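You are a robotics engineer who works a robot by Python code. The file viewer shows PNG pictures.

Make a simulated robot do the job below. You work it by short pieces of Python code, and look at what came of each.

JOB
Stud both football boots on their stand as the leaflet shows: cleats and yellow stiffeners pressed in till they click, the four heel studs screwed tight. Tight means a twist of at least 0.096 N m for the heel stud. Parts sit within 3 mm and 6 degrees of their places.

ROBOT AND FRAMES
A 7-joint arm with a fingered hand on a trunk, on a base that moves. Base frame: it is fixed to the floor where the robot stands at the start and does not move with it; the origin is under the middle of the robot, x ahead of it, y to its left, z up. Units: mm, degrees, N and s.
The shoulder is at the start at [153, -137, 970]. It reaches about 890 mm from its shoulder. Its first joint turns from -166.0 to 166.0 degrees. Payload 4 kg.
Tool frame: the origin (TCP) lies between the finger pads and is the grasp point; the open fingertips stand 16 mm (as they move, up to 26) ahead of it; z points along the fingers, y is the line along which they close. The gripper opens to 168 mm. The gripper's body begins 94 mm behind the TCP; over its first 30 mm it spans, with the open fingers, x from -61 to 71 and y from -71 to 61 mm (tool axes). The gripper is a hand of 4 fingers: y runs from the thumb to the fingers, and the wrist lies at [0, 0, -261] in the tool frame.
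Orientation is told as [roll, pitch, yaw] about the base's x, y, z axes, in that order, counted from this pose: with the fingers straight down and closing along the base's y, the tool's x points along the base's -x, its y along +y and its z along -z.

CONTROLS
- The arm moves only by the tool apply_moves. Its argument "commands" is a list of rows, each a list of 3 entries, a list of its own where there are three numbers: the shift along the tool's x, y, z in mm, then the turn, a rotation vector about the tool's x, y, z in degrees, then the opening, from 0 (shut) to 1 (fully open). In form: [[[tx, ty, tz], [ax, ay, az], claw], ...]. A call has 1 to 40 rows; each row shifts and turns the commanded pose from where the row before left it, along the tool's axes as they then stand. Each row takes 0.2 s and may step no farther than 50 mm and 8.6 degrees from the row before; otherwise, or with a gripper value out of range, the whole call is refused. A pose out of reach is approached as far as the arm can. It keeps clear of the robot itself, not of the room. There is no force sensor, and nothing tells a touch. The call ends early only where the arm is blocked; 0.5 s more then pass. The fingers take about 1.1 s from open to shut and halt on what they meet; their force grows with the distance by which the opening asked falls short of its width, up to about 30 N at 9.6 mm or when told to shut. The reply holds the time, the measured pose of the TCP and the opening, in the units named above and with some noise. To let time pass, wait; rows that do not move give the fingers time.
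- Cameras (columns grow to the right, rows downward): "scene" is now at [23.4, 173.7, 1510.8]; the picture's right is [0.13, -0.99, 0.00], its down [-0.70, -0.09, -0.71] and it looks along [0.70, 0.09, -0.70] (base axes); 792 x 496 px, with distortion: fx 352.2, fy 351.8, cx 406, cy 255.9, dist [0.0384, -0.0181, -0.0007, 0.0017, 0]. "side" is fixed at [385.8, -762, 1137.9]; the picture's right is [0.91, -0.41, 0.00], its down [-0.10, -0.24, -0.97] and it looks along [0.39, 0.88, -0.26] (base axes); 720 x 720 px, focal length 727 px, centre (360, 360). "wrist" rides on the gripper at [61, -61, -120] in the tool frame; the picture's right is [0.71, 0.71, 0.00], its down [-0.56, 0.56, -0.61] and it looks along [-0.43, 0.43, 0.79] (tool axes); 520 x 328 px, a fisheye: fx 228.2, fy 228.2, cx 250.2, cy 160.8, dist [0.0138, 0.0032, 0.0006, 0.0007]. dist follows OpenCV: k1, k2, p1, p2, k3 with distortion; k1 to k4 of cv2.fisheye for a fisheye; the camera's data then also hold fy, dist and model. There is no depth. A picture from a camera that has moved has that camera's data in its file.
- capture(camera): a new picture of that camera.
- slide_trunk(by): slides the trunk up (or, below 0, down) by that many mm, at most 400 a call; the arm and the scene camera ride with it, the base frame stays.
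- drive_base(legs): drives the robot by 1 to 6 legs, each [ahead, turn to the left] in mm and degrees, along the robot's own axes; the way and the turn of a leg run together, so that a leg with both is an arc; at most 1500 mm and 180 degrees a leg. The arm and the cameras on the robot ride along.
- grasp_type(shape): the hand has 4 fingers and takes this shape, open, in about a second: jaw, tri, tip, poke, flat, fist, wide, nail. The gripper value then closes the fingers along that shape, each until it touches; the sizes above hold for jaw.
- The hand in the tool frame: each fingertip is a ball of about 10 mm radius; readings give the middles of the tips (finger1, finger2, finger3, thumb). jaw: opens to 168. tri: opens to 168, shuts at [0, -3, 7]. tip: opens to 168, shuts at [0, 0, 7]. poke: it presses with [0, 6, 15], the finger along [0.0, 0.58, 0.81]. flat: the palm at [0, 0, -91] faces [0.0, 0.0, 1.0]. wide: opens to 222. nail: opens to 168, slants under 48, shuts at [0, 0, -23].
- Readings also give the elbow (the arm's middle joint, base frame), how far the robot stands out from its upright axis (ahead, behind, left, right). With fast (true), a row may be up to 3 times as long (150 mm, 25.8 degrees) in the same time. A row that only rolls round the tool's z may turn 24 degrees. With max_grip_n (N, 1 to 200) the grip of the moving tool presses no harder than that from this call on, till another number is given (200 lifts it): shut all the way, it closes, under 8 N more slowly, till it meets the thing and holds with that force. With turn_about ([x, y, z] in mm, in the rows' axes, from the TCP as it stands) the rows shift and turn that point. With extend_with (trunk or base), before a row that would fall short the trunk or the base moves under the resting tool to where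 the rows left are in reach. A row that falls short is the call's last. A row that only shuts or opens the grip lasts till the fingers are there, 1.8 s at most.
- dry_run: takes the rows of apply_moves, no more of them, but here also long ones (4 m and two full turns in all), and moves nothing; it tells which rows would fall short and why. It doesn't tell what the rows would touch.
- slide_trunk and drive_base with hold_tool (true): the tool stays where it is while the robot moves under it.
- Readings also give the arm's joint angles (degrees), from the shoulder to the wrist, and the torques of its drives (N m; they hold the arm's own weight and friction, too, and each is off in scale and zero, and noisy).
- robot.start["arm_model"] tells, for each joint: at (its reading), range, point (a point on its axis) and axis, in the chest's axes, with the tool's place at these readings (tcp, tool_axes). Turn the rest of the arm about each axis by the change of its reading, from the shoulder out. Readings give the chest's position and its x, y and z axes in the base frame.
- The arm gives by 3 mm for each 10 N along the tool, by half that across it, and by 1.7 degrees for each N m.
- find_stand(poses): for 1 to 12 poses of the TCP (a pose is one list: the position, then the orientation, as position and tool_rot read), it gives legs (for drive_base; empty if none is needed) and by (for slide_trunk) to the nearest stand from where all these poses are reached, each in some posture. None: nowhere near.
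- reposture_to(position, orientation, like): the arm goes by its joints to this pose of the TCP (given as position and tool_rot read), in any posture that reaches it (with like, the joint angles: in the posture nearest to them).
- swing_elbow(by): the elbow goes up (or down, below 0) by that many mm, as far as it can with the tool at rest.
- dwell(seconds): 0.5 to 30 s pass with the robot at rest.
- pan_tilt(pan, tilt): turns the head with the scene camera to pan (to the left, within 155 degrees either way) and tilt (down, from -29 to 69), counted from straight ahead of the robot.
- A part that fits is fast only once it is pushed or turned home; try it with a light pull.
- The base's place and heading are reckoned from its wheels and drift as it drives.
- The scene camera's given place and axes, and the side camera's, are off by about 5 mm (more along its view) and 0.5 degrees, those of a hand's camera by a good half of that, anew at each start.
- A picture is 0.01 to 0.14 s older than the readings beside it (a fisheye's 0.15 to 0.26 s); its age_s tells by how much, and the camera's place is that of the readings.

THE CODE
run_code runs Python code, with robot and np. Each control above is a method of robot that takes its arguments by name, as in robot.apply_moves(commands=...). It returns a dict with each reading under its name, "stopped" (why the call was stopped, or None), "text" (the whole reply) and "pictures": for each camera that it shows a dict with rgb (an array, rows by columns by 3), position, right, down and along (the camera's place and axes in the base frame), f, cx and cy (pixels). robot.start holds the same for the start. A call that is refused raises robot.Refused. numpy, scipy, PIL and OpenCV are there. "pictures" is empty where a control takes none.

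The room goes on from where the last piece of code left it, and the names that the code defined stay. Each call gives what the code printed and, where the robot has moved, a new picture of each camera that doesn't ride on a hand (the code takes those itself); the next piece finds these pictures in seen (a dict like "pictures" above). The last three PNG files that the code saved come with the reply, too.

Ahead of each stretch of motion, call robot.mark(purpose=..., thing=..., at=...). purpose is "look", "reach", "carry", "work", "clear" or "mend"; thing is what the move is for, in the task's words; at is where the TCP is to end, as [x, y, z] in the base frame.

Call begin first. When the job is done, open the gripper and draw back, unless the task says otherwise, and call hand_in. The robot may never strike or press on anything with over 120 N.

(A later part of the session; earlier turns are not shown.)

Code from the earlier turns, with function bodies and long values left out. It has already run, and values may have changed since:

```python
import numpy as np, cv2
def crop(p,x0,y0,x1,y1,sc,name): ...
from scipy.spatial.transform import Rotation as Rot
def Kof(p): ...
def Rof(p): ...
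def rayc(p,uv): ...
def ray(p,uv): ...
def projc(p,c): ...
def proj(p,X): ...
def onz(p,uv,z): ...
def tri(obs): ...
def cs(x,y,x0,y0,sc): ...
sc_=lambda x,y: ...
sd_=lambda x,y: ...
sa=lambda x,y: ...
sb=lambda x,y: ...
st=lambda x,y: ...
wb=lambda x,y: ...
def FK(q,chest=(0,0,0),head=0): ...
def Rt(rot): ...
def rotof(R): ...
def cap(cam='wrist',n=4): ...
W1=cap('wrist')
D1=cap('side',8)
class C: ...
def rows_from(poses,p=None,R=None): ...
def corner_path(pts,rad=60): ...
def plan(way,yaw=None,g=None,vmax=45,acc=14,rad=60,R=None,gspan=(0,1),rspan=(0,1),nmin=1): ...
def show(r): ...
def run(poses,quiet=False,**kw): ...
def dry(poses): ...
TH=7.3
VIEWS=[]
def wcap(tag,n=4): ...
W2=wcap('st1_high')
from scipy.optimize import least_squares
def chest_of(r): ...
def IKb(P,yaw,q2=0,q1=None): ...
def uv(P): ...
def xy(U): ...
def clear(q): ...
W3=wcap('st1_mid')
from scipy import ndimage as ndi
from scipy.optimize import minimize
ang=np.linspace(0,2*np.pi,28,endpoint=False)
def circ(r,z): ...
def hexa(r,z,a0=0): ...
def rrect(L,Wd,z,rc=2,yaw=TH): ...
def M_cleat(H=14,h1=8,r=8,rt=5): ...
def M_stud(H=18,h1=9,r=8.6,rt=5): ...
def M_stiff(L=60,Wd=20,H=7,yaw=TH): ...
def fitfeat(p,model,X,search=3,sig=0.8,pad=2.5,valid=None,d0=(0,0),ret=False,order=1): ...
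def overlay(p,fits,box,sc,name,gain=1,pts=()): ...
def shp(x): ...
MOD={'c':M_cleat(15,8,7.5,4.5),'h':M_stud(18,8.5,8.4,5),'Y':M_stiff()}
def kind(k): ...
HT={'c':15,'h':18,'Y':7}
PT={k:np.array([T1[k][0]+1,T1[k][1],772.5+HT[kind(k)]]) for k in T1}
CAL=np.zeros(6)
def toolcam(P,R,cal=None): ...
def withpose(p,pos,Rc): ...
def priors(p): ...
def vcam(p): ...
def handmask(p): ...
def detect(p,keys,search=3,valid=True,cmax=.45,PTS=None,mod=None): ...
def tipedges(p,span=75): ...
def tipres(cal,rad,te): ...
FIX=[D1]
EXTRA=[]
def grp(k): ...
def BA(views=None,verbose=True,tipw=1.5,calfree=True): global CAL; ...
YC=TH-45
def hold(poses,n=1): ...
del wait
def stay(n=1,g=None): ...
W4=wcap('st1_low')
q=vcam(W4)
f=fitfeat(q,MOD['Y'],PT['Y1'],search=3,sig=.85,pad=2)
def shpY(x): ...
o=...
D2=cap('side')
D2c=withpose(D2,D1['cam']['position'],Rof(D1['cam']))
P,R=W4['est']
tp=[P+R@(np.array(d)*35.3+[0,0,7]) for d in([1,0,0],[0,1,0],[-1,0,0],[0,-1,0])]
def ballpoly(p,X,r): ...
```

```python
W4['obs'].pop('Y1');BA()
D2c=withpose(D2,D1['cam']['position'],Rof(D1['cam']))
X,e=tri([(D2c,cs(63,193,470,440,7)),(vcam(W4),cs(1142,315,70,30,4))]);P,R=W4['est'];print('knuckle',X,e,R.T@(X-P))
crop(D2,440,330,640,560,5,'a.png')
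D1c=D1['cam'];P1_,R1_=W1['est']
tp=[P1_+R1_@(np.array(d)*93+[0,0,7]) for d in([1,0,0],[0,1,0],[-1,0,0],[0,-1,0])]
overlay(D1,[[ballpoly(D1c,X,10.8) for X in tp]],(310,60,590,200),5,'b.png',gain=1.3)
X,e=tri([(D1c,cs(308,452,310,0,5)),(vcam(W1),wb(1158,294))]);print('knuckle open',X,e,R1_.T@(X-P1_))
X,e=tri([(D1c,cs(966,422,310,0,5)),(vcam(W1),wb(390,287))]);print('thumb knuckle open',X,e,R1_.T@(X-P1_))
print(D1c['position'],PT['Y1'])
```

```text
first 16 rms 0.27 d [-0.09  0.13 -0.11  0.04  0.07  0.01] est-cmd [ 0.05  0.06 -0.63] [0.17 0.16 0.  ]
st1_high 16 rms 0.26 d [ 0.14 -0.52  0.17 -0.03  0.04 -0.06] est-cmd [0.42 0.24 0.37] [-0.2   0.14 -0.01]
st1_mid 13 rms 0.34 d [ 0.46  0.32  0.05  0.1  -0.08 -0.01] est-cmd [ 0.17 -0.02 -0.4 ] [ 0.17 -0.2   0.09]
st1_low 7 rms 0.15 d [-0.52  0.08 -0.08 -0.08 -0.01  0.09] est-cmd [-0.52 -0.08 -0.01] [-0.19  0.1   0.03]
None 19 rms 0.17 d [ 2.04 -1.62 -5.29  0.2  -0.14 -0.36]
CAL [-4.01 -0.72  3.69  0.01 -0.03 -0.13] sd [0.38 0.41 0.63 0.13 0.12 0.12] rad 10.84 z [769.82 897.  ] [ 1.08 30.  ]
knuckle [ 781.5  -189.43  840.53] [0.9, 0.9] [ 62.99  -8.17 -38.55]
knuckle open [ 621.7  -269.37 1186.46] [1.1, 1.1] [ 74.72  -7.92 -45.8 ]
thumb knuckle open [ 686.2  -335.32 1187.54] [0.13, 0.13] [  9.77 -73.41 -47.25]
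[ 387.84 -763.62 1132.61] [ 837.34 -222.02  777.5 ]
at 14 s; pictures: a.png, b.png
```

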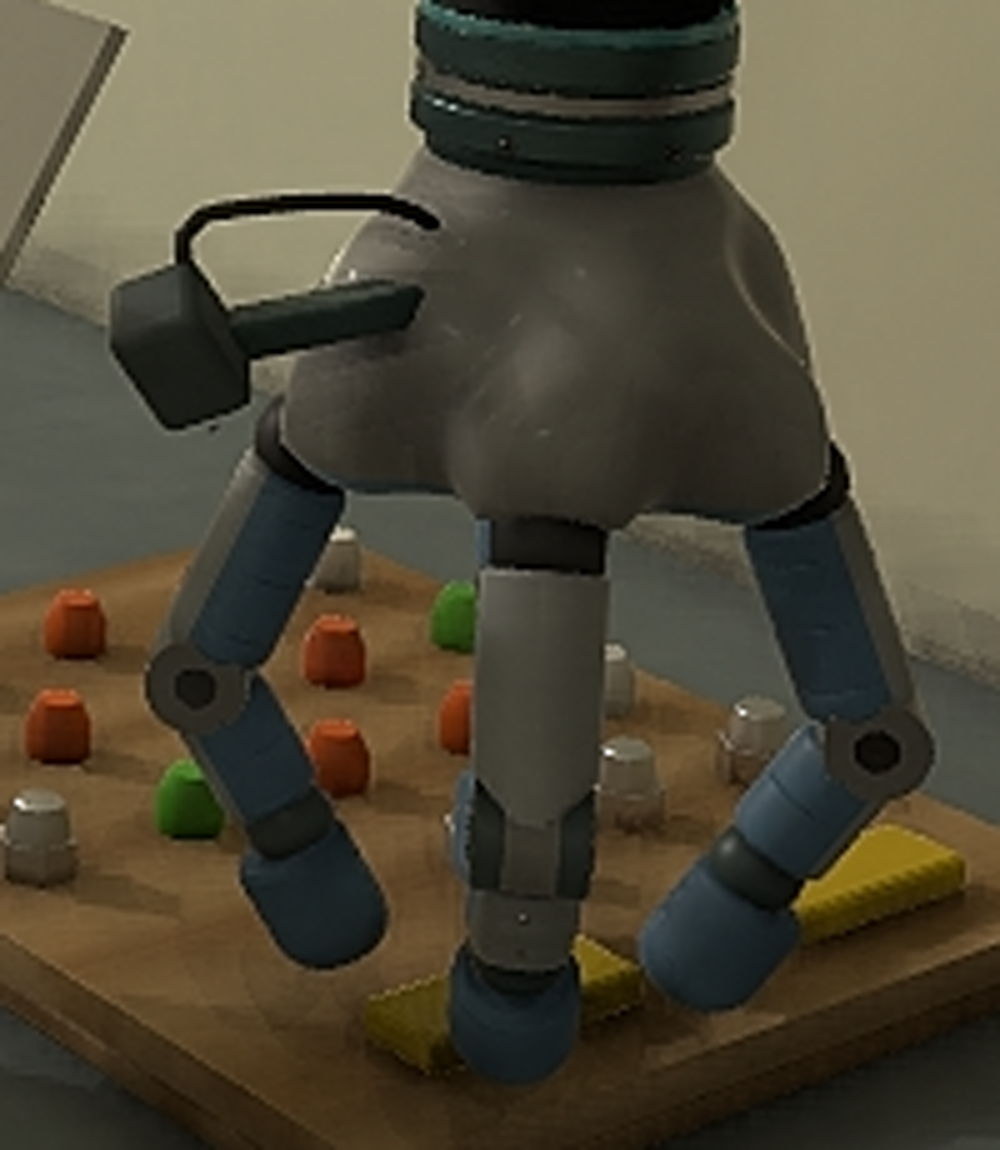

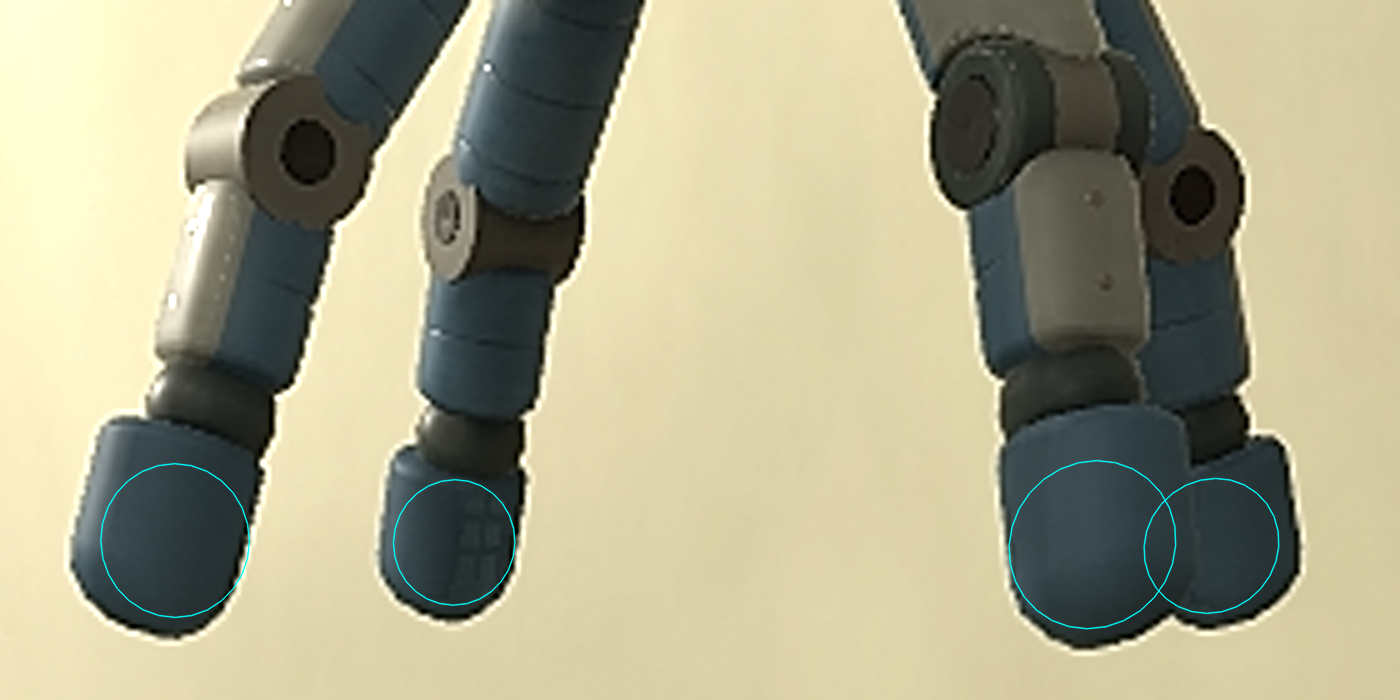

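```python
def darkc(p,uv0,rad):
    g=p['rgbf'].mean(2);u0=np.array(uv0,float);H_,W_=g.shape;yy,xx=np.mgrid[:H_,:W_]
    for it in range(3):
        d=np.hypot(xx-u0[0],yy-u0[1]);lo=np.median(g[d<rad*.4]);hi=np.median(g[(d>rad*1.15)&(d<rad*1.45)])
        wgt=np.clip((hi-g)/(hi-lo),0,1);wgt=np.clip((wgt-.25)*2,0,1)*(d<rad*1.3);u0=np.array([(wgt*xx).sum(),(wgt*yy).sum()])/wgt.sum()
    return u0
# (state view, camera, finger, pixel)
KN=[]
for v,c,fi,u,rad in [(W1,D1,0,cs(308,452,310,0,5),6),(W1,D1,2,cs(1193,495,310,0,5),5.3),(W1,D1,3,cs(966,422,310,0,5),0),(W1,D1,1,cs(447,516,310,0,5),0),(W1,W1,0,wb(1158,294),9.5),(W1,W1,3,wb(390,287),0),
 (W4,D2,0,cs(63,193,470,440,7),4.2),(W4,D2,2,cs(1018,283,470,440,7),4.4),(W4,W4,0,cs(1142,315,70,30,4),9),(W4,W4,3,cs(352,303,70,30,4),0)]:
    u2=darkc(c,u,rad) if rad else np.array(u);print(np.array(u),u2);KN.append((v,c is not v,fi,u2,.25 if rad else .7))
def knuckle(fi,rk,zk,w,wt): return np.array([[rk,-w,zk],[w,rk,zk],[-rk,-w,zk],[wt,-rk,zk]][fi])
KX=np.array([75,-46,63,-38,9,10.])
def BA(views=None,verbose=True,calfree=True):
    global CAL,KX
    views=[v for v in (views or VIEWS) if v.get('obs')];fx=[v for v in FIX if v.get('obs')]
    keys=sorted({k for v in views+fx for k in v['obs']});ki={k:i for i,k in enumerate(keys)}
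    pri=[priors(v) for v in views];P0=np.array([PT[k] for k in keys]);nv=len(views);nk=len(keys)
    ht=np.array([HT[kind(k)] if grp(k)=='T' else 0 for k in keys]);gi=np.array([0 if grp(k)=='T' else 1 for k in keys])
    zs=np.array([.25 if kind(k)=='c' and grp(k)=='T' else .7 if grp(k)=='T' else (.6 if k[1]=='h' else .15) for k in keys])
    ob=[(np.array([ki[k] for k in v['obs']]),np.array([f['uv'] for f in v['obs'].values()]),np.array([f.get('s',.6 if k[0] in 'hY' else .25) for k,f in v['obs'].items()])) for v in views+fx]
    c0=CAL.copy();vi={id(v):i for i,v in enumerate(views)}
    def un(x): return x[:6],x[6:12],x[12:14],x[14:14+3*nk].reshape(-1,3),x[14+3*nk:].reshape(-1,6)
    def f(x,kn=False):
        cal,kx,zt,X,dv=un(x);out=[cal[:3]/[3,3,.05],cal[3:]/.35,(X[:,2]-ht-zt[gi])/zs,((X-P0)/30).ravel(),(zt-[772,897])/30,(kx-KX)/10]
        if not calfree: out.append((cal-c0)*100)
        pos,Rc=toolcam(np.zeros(3),np.eye(3),cal);tc=(pos,Rc)
        for X_,u_,s_ in EXTRA: out.append((projc(W3,(np.array(X_)-pos)@Rc.T)[0]-u_)/s_)
        Rds=Rot.from_rotvec(np.radians(dv[:,3:])).as_matrix();tp=[]
        for i,v in enumerate(views+fx):
            d=dv[i];Rd=Rds[i]
            if i<nv: P,R=pri[i][0]+d[:3],Rd@pri[i][1];tp.append((P,R));pos,Rc=P+R@tc[0],tc[1]@R.T;sg=v.get('sig',(.45,.12))
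            else: pos,Rc=v['position']+d[:3],Rof(v)@Rd.T;sg=v['sig']
            if v is D1: sc=(pos,Rc)
            e=(projc(v,(X[ob[i][0]]-pos)@Rc.T)-ob[i][1])/ob[i][2][:,None];e=e.ravel();e=np.sign(e)*np.sqrt(2*4*(np.sqrt(1+e*e/4)-1))
            out+=[e,d[:3]/sg[0],d[3:]/sg[1]]
        ke=[]
        for v,side,fi,u,sg in KN:
            if id(v) not in vi: continue
            K=knuckle(fi,*(kx[:2] if v is W1 else kx[2:4]),kx[4],kx[5]);P,R=tp[vi[id(v)]]
            e=projc(D1,(P+R@K-sc[0])@sc[1].T)[0]-u if side else projc(v,(K-tc[0])@tc[1].T)[0]-u
            out.append(e/sg/1.4);ke.append(e)
        if kn: return np.array(ke)
        return np.concatenate(out)
    x0=np.r_[CAL,KX,772,897,P0.ravel(),np.zeros(6*(nv+len(fx)))]
    o=least_squares(f,x0,method='lm',max_nfev=8*len(x0));cal,KX,zt,X,dv=un(o.x);CAL=cal.copy()
    cov=np.linalg.inv(o.jac.T@o.jac);sd=np.sqrt(np.diag(cov))
    for k in keys: PT[k]=X[ki[k]].copy()
    for i,v in enumerate(views+fx):
        d=dv[i];Rd=Rot.from_rotvec(np.radians(d[3:])).as_matrix()
        if i<nv: v['est']=(pri[i][0]+d[:3],Rd@pri[i][1]);q=vcam(v)
        else: v['cam']=q=withpose(v,v['position']+d[:3],Rof(v)@Rd.T)
        e=proj(q,X[ob[i][0]])-ob[i][1]
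        if verbose: print(v.get('tag'),len(e),'rms %.2f'%np.sqrt((e**2).mean()),'d',d,*(['est-cmd',v['est'][0]-v['cp'],Rot.from_matrix(v['est'][1]@v['cR'].T).as_rotvec(degrees=True)] if i<nv else []))
    if verbose: print('knuckles',KX,f(o.x,True).round(1).tolist())
    print('CAL',CAL,'sd',sd[:6],'z',zt,sd[12:14])
BA()
print(PT['Y1'],uv(PT['Y1']),uv(PT['w_a1'])-uv(PT['w_e1']),uv(PT['w_a1'])-uv(PT['w_a3']))
q=vcam(W4);overlay(W4,[[proj(q,m+PT['Y1']) for m in MOD['Y']]],(200,70,310,200),8,'a.png',gain=1.5)
```

```text
[371.2  90. ] [371.14  89.98]
[548.2  98.6] [548.06  98.55]
[502.8  84. ] [502.8  84. ]
[399.  102.8] [399.  102.8]
[385.67  97.67] [385.41  98.32]
[129.67  95.33] [129.67  95.33]
[478.57 467.14] [478.61 467.13]
[615. 480.] [614.99 480.  ]
[355.12 108.38] [354.87 109.46]
[157.62 105.38] [157.62 105.38]
first 16 rms 0.27 d [-0.26  0.   -0.18 -0.08  0.07  0.01] est-cmd [-0.11 -0.07 -0.69] [ 0.05  0.16 -0.  ]
st1_high 16 rms 0.26 d [-0.05 -0.11  0.16  0.02  0.07 -0.  ] est-cmd [0.23 0.65 0.36] [-0.15  0.17  0.05]
st1_mid 13 rms 0.35 d [ 0.28  0.83  0.32  0.15 -0.05  0.06] est-cmd [-0.02  0.48 -0.13] [ 0.21 -0.17  0.16]
st1_low 7 rms 0.28 d [ 0.02 -0.69 -0.31 -0.06 -0.02 -0.06] est-cmd [ 0.03 -0.84 -0.24] [-0.17  0.1  -0.12]
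None 19 rms 0.20 d [ 3.58 -2.78 -3.44  0.38 -0.09 -0.18]
knuckles [ 76.64 -49.43  65.09 -43.12  10.59  11.66] [[0.0, -0.2], [0.1, 0.1], [-0.2, 0.4], [0.1, 0.8], [-0.2, 0.2], [-1.4, -0.8], [0.5, 0.3], [-0.3, -0.3], [0.4, -0.3], [0.9, 0.7]]
CAL [-0.76 -3.31  0.   -0.22 -0.09 -0.14] sd [0.35 0.36 0.05 0.13 0.1  0.2 ] z [775.22 897.  ] [ 0.8 30. ]
[ 834.06 -223.88  782.75] [ 798.85 -328.05  782.75] [176.48   0.35   0.02] [-0.04 96.47  0.03]
at 14 s; pictures: a.png
```

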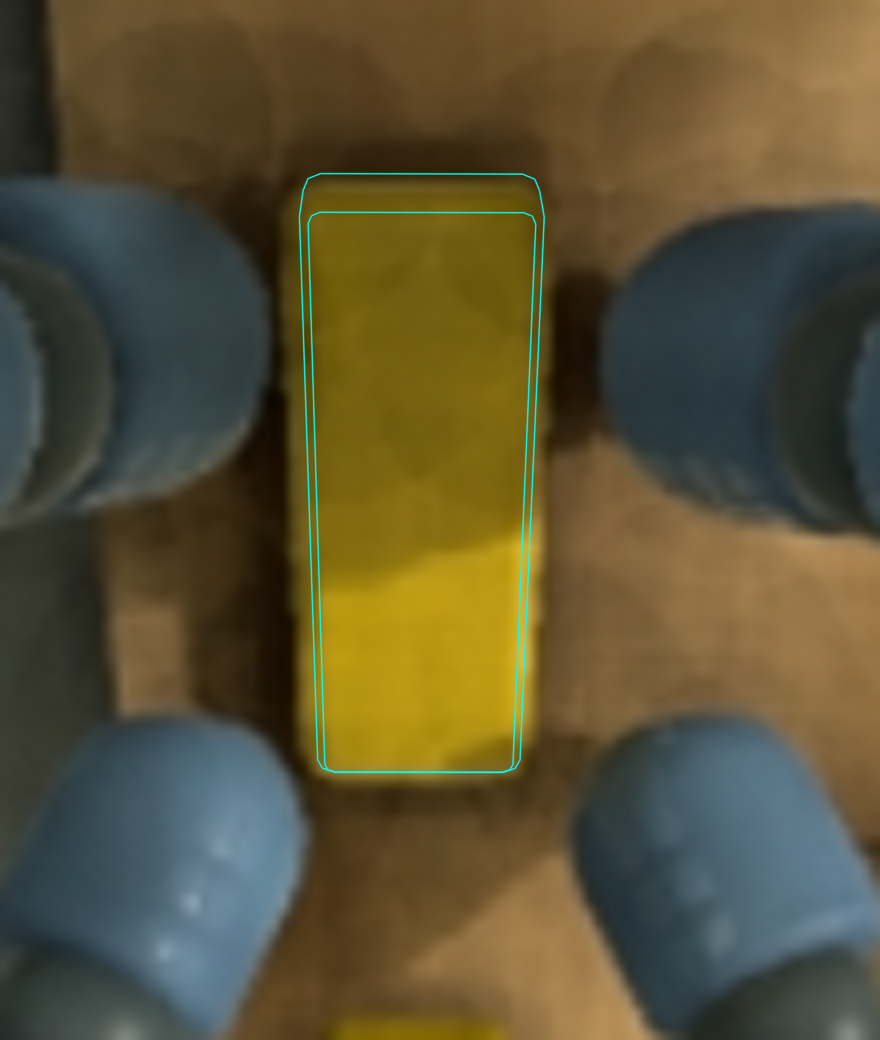

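```python
def stiffpts(L,Wd,H,rr=1.5):
    P=[]
    for z,ins in((-H,rr*.3),(-H+rr,0),(-rr,0),(-rr*.3,rr*.3),(0,rr)): P.append(rrect(L-2*ins,Wd-2*ins,z,max(rr-ins,.05),0))
    return np.vstack(P)
def hullpx(q,X): 
    u=proj(q,X);return u[cv2.convexHull(u.astype(np.float32),returnPoints=False)[:,0]]
def dense(X,n=6):
    # adds points along the long straight edges, for the fisheye's bending
    out=[X]
    for t in np.linspace(-.8,.8,n): Y=X.copy();Y[:,0]*=t;out.append(Y)
    return np.vstack(out)
def sdist(h,E):
    a=h;b=np.roll(h,-1,0);t=b-a;l=np.linalg.norm(t,axis=1);k=l>1e-6;a=a[k];t=t[k]/l[k,None];n=np.c_[t[:,1],-t[:,0]]
    n*=np.sign(((a-h.mean(0))*n).sum(1))[:,None]
    return ((E[:,None]-a[None])*n[None]).sum(2).max(1)
def edgepts(p,h,chan,rng=3,valid=None,gmin=3,step=2):
    a=h;b=np.roll(h,-1,0);l=np.linalg.norm(b-a,axis=1);sl=np.r_[0,np.cumsum(l)];E=[]
    for x in np.arange(0,sl[-1],step):
        i=np.searchsorted(sl,x,side='right')-1;t=(b[i]-a[i])/l[i];c=a[i]+t*(x-sl[i]);n=np.array([t[1],-t[0]]);n*=np.sign(n@(c-h.mean(0)))
        rs=np.arange(-rng,rng+.01,.1);u=c+np.outer(rs,n)
        if valid is not None and not valid[np.clip(u[:,1].round().astype(int),0,valid.shape[0]-1),np.clip(u[:,0].round().astype(int),0,valid.shape[1]-1)].all(): continue
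        v=ndi.map_coordinates(chan,[u[:,1],u[:,0]],order=3,prefilter=False);g=-np.gradient(v)*10;j=np.argmax(g)
        if 1<j<len(rs)-2 and g[j]>gmin:
            ww=np.clip(g-.5*g[j],0,None);lo=j;hi=j
            while lo>0 and ww[lo-1]>0: lo-=1
            while hi<len(ww)-1 and ww[hi+1]>0: hi+=1
            E.append((u[lo:hi+1]*ww[lo:hi+1,None]).sum(0)/ww[lo:hi+1].sum())
    return np.array(E)
def yel(p): im=p['rgbf'];return im[...,1]-1.25*im[...,2]
def notblue(p): im=p['rgbf'];return ~ndi.binary_dilation((im[...,2]>im[...,0]+4),iterations=2)
def place(X,c,yaw,tilt=(0,0)): return X@Rot.from_euler('xyz',[tilt[0],tilt[1],yaw],degrees=True).as_matrix().T+c
vs=[(W2,vcam(W2)),(W3,vcam(W3)),(W4,vcam(W4)),(D1,D1['cam'])]
x=np.r_[PT['Y1'],TH,60,21.5,7]
for it in range(2):
    Es=[edgepts(p,hullpx(q,place(dense(stiffpts(*x[4:])),x[:3],x[3])),yel(p),valid=notblue(p)) for p,q in vs]
    fr=lambda x:np.concatenate([sdist(hullpx(q,place(dense(stiffpts(*x[4:])),x[:3],x[3])),E) for (p,q),E in zip(vs,Es)])
    o=least_squares(fr,x,loss='soft_l1',f_scale=.3,diff_step=1e-5);x=o.x;print(x,np.std(fr(x)),[len(E) for E in Es])
YX=x.copy()
overlay(W4,[[hullpx(vs[2][1],place(dense(stiffpts(*x[4:])),x[:3],x[3]))]],(200,70,310,200),8,'a.png',gain=1.5,pts=Es[2])
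overlay(D1,[[hullpx(vs[3][1],place(dense(stiffpts(*x[4:])),x[:3],x[3]))]],(505,505,580,552),14,'b.png',gain=1.5,pts=Es[3])
```

```text
[ 833.73 -224.24  783.66    7.68   58.52   20.82    6.88] 0.31544664394578514 [71, 83, 94, 67]
[ 833.73 -224.22  783.65    7.71   58.51   20.8     6.87] 0.3186277117853839 [70, 81, 90, 62]
at 14 s; pictures: a.png, b.png
```

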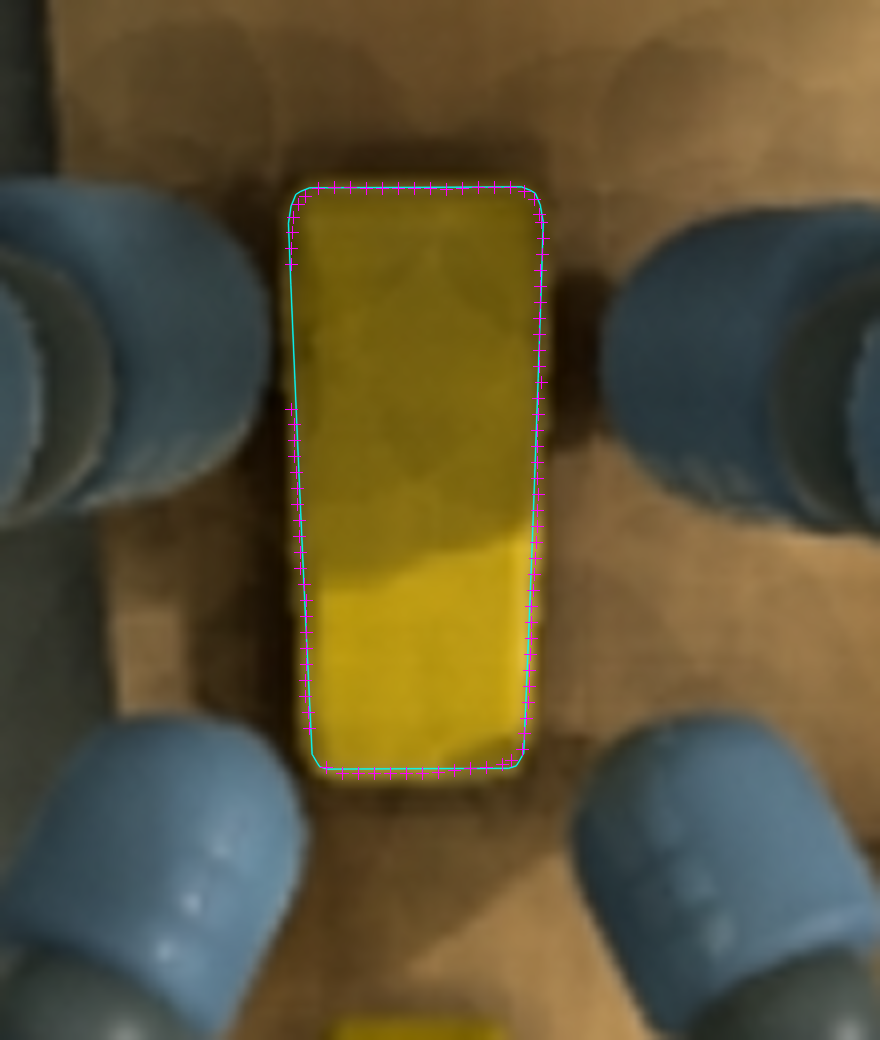

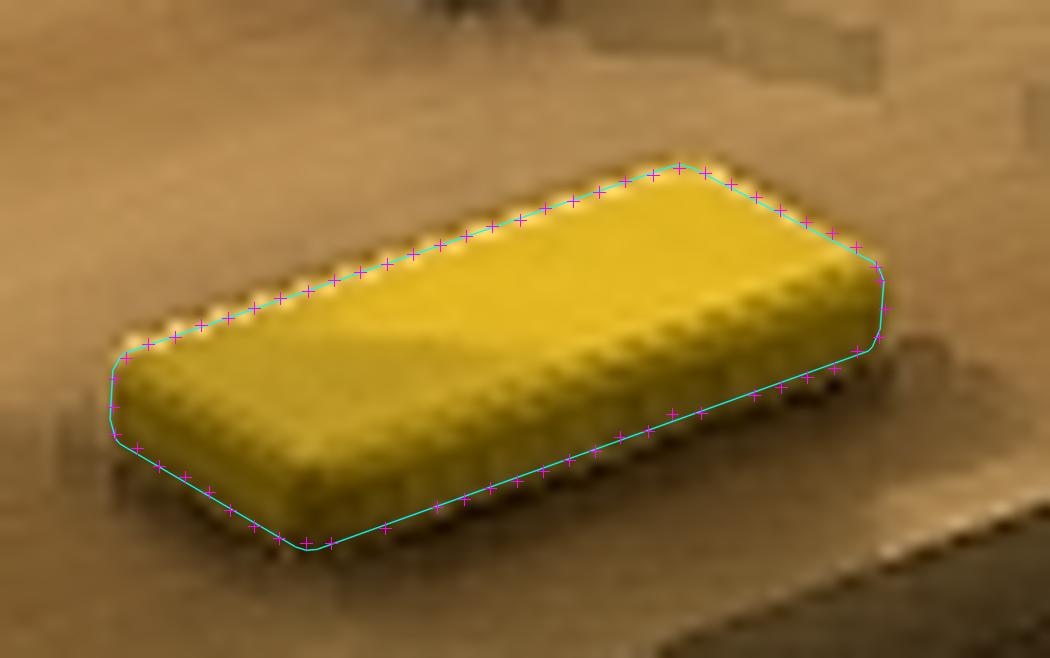

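```python
TH=7.5;YC=TH-45
def pnp(p,keys=None,search=2,show_=True,PTS=None,mod=None,cmax=.3,sig=(.6,.12),det=None):
    if det is None: p['obs']=detect(p,keys or [k for k in PT if k[0] in 'wog' and k not in GONE],search=search,PTS=PTS,mod=mod,cmax=cmax)
    ob=p['obs'];P0,R0_=priors(p);X=np.array([PT[k] for k in ob]).reshape(-1,3);U=np.array([f['uv'] for f in ob.values()]).reshape(-1,2)
    def f(d):
        pos,Rc=toolcam(P0+d[:3],Rot.from_rotvec(np.radians(d[3:])).as_matrix()@R0_)
        return np.r_[((projc(p,(X-pos)@Rc.T)-U)/.25).ravel(),d[:3]/sig[0],d[3:]/sig[1]]
    o=least_squares(f,np.zeros(6),loss='soft_l1',f_scale=2);d=o.x;p['est']=(P0+d[:3],Rot.from_rotvec(np.radians(d[3:])).as_matrix()@R0_)
    e=f(d)[:-6]*.25
    if show_: print(p['tag'],'n',len(ob),'rms %.2f'%np.sqrt((e**2).mean()) if len(e) else '', 'est',p['est'][0],'est-cmd',p['est'][0]-p['cp'],Rot.from_matrix(p['est'][1]@p['cR'].T).as_rotvec(degrees=True))
    return p['est']
GONE=set()
robot.mark(purpose='reach',thing='yellow stiffener',at=[833.7,-223.8,793])
Rg=Rt([0,0,YC])
r=run([(np.array(x),Rg,.31) for x in ([834.2,-223.6,800.5],[833.7,-223.8,796],[833.7,-223.8,793])])
W5=wcap('st1_down');pnp(W5)
overlay(W5,W5['obs'].values(),(120,50,520,280),4,'a.png',gain=1.3)
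D3=cap('side');overlay(D3,[],(480,480,610,570),10,'b.png',gain=1.6)
```

```text
t 14.9 pos [ 833.3 -223.1  795.4] rot [0.0, 0.0, -37.4] err [-0.4  0.7  2.4] rerr [0.  0.  0.1] gap 52.3 stop None
   q [31.7, -12.0, 41.6, 105.5, 0.1, 32.9, -72.8] tq [0.18, -1.06, -13.3, -2.25, 0.02, -0.22, -0.02] chest [269.8, -0.4, 1106.4] tips [[35.1, 0.9, 7.2], [0.5, 35.2, 5.9], [-35.8, 0.1, 6.9], [0.1, -36.1, 6.9]]
st1_down n 5 rms 0.16 est [ 833.54 -223.38  794.23] est-cmd [-0.16  0.42  1.23] [-0.09  0.05 -0.09]
at 15 s; pictures: scene, side, a.png, b.png
```

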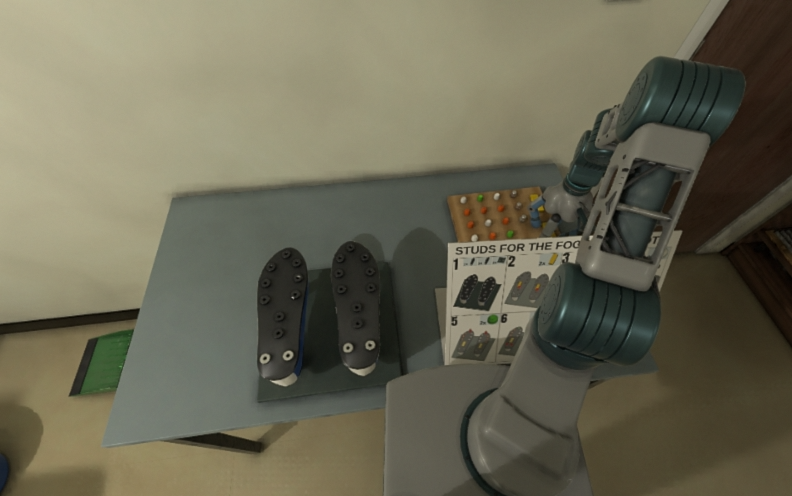

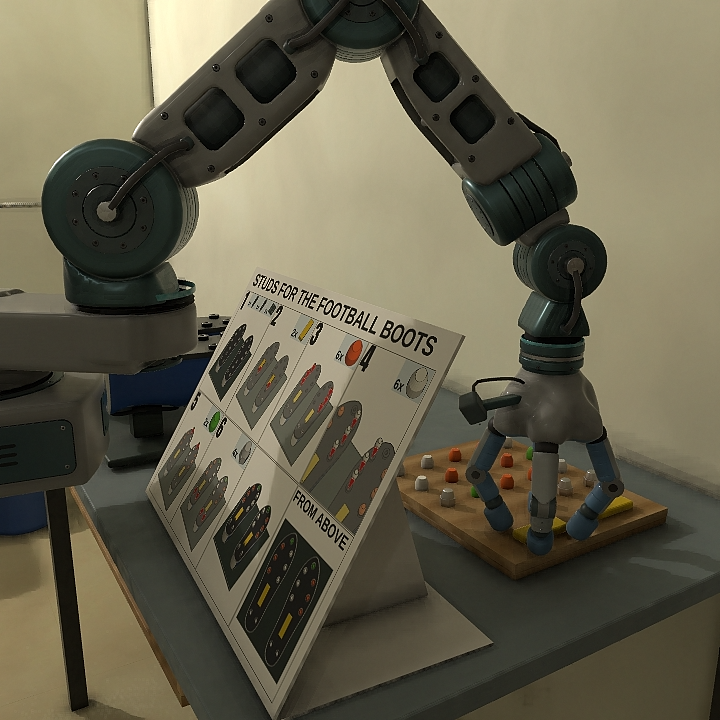

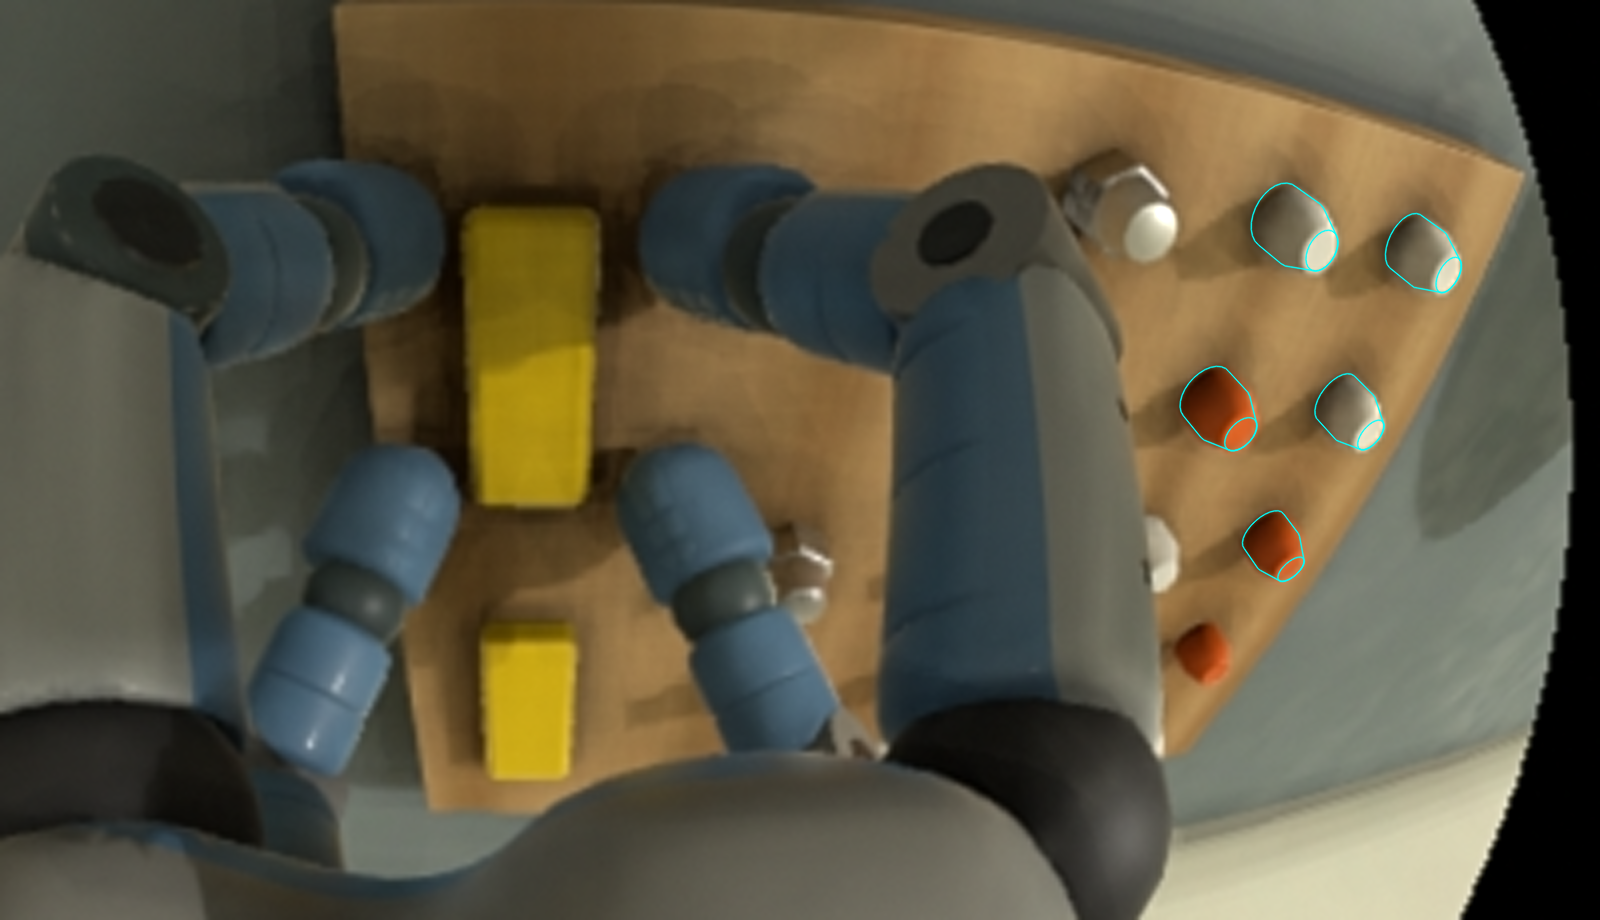

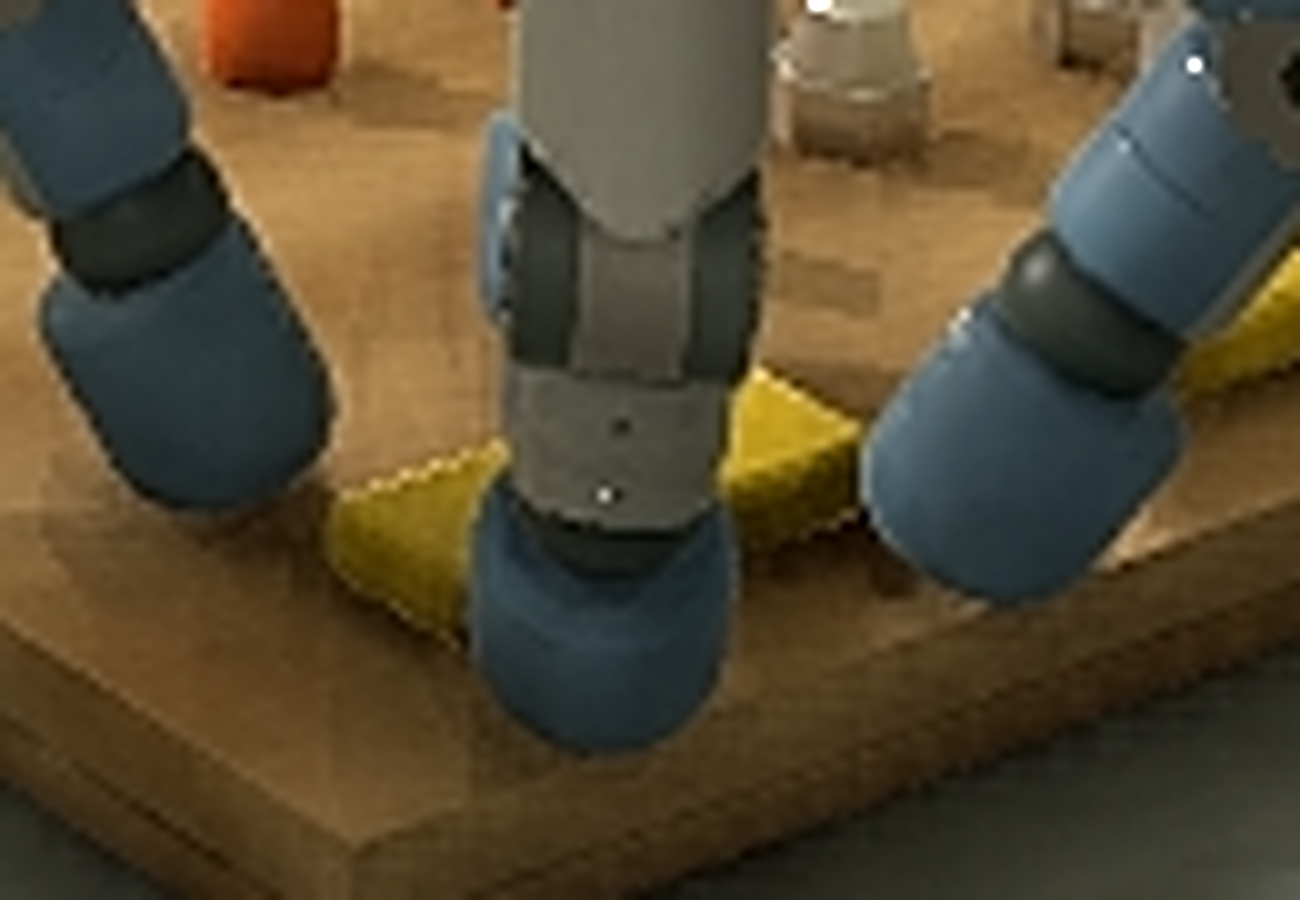

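```python
def force(r,base=None):
    # vertical force on the tool from the torques of joints 3 and 4, against a gravity model
    q=np.array(r['joint angles']);return np.array(r['joint torques'])
robot.mark(purpose='reach',thing='yellow stiffener',at=[833.8,-224.9,795])
r=run([(np.array([833.8,-224.9,795.0]),Rg,.31),(np.array([833.8,-224.9,795.0]),Rg,0.0)],max_grip_n=12)
W6=wcap('st1_grip');pnp(W6)
overlay(W6,[],(170,70,340,230),7,'a.png',gain=1.3)
D3=cap('side');overlay(D3,[],(480,480,610,570),10,'b.png',gain=1.6)
```

```text
t 15.8 pos [ 833.5 -224.3  795.9] rot [0.1, -0.1, -37.5] err [-0.3  0.6  0.9] rerr [ 0.02 -0.14  0.  ] gap 38.5 stop None
   q [31.8, -11.9, 41.5, 105.5, 0.1, 33.0, -72.8] tq [-0.23, -0.61, -14.86, -2.99, 0.1, -0.07, 0.05] chest [270.0, -0.5, 1106.2] tips [[28.3, -0.3, 6.3], [0.8, 30.3, 6.3], [-27.6, 0.3, 7.4], [0.5, -27.6, 6.8]]
st1_grip n 6 rms 0.10 est [ 833.25 -224.39  794.88] est-cmd [-0.55  0.51 -0.12] [-0.13  0.02  0.02]
at 16 s; pictures: scene, side, a.png, b.png
```

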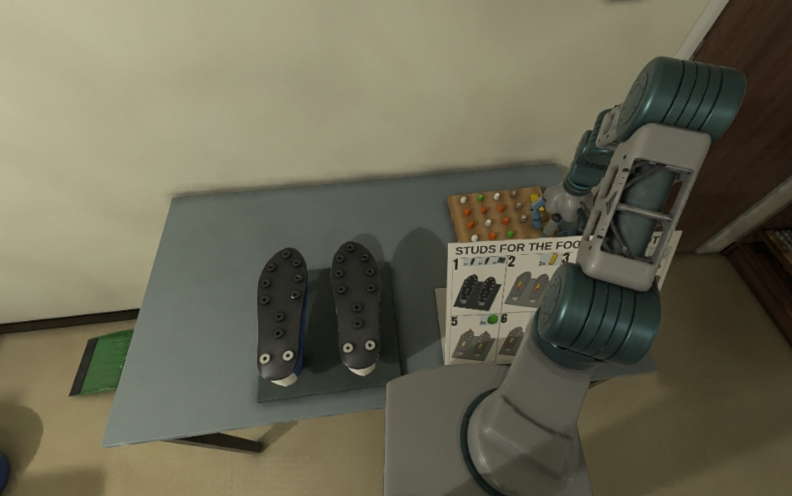

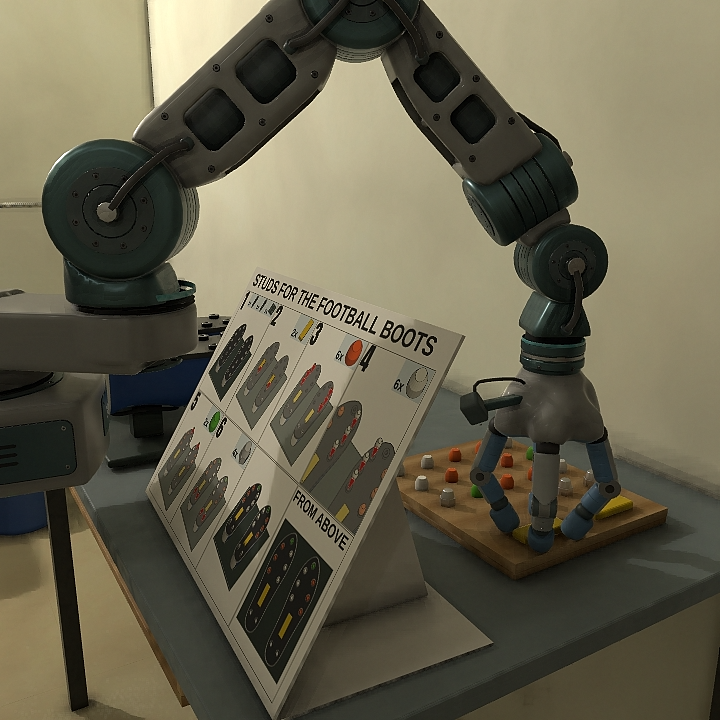

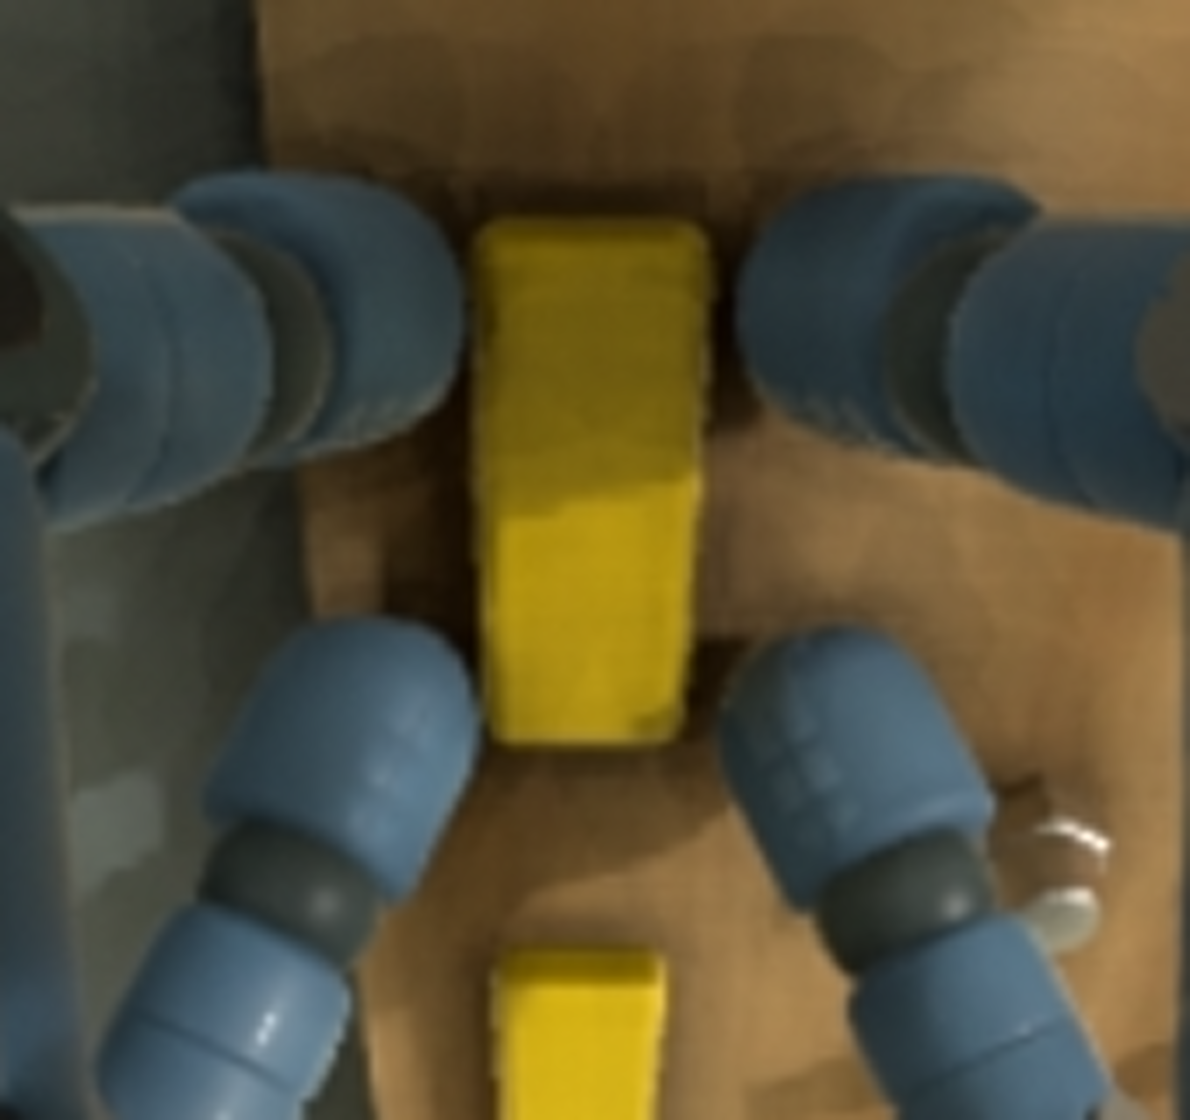

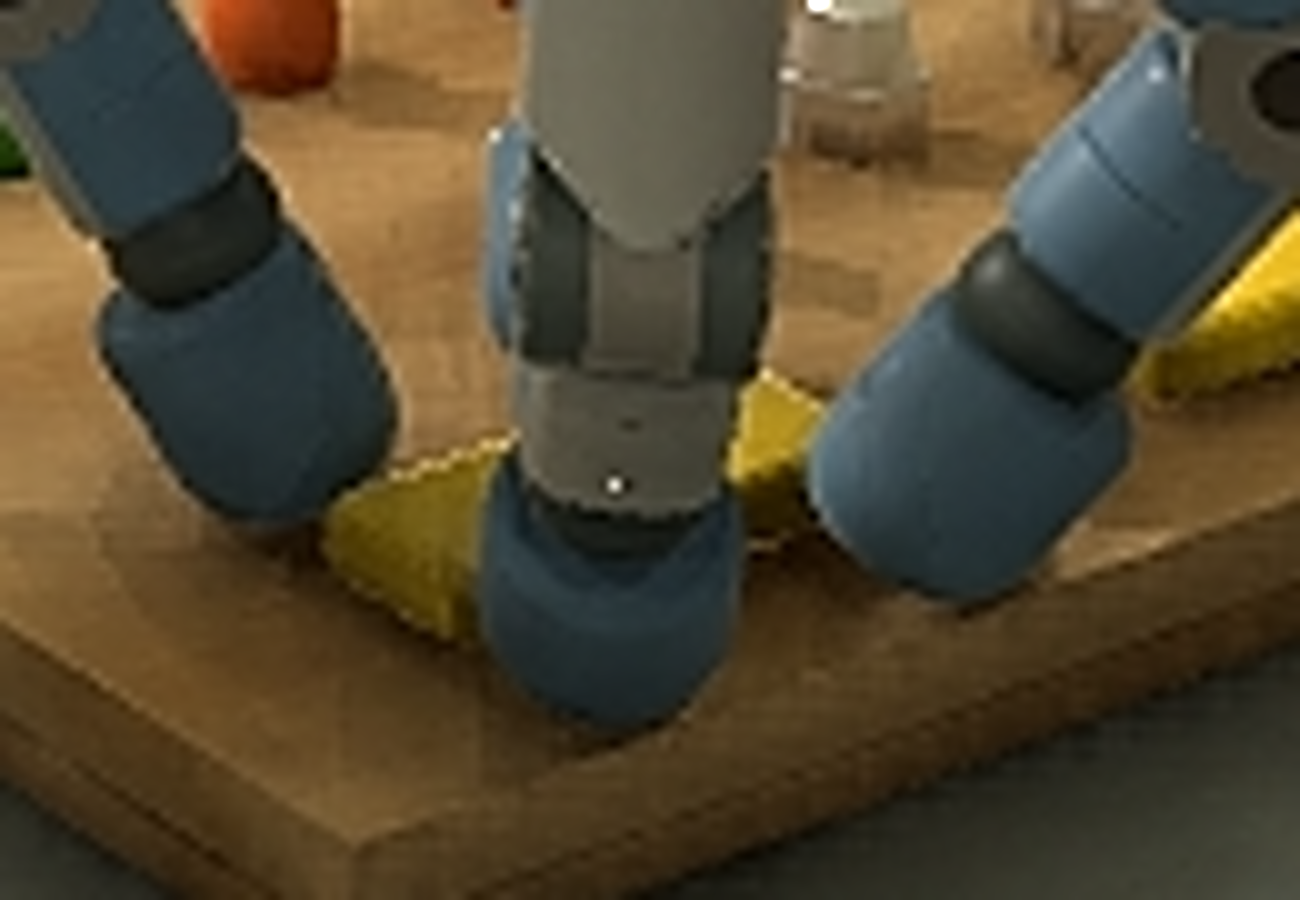

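```python
r=robot.dwell(seconds=0.5);C.last=r;show(r)
W6b=wcap('st1_grip2',2)
overlay(W6b,[],(170,70,340,230),7,'a.png',gain=1.3)
print(np.abs(W6b['rgbf']-W6['rgbf']).max(),W6b['age_s'])
```

```text
t 16.3 pos [ 833.6 -224.3  796.4] rot [0.0, -0.1, -37.5] err [-0.2  0.6  1.4] rerr [-0.06 -0.08  0.  ] gap 33.3 stop None
   q [31.8, -11.9, 41.5, 105.5, 0.1, 33.1, -72.8] tq [-0.37, -0.62, -14.16, -3.02, 0.08, -0.12, 0.03] chest [270.0, -0.5, 1106.3] tips [[27.5, -0.5, 6.7], [0.1, 27.6, 7.4], [-27.3, 0.6, 6.5], [0.2, -27.2, 6.7]]
130.25 0.213
at 16 s; pictures: scene, side, a.png
```

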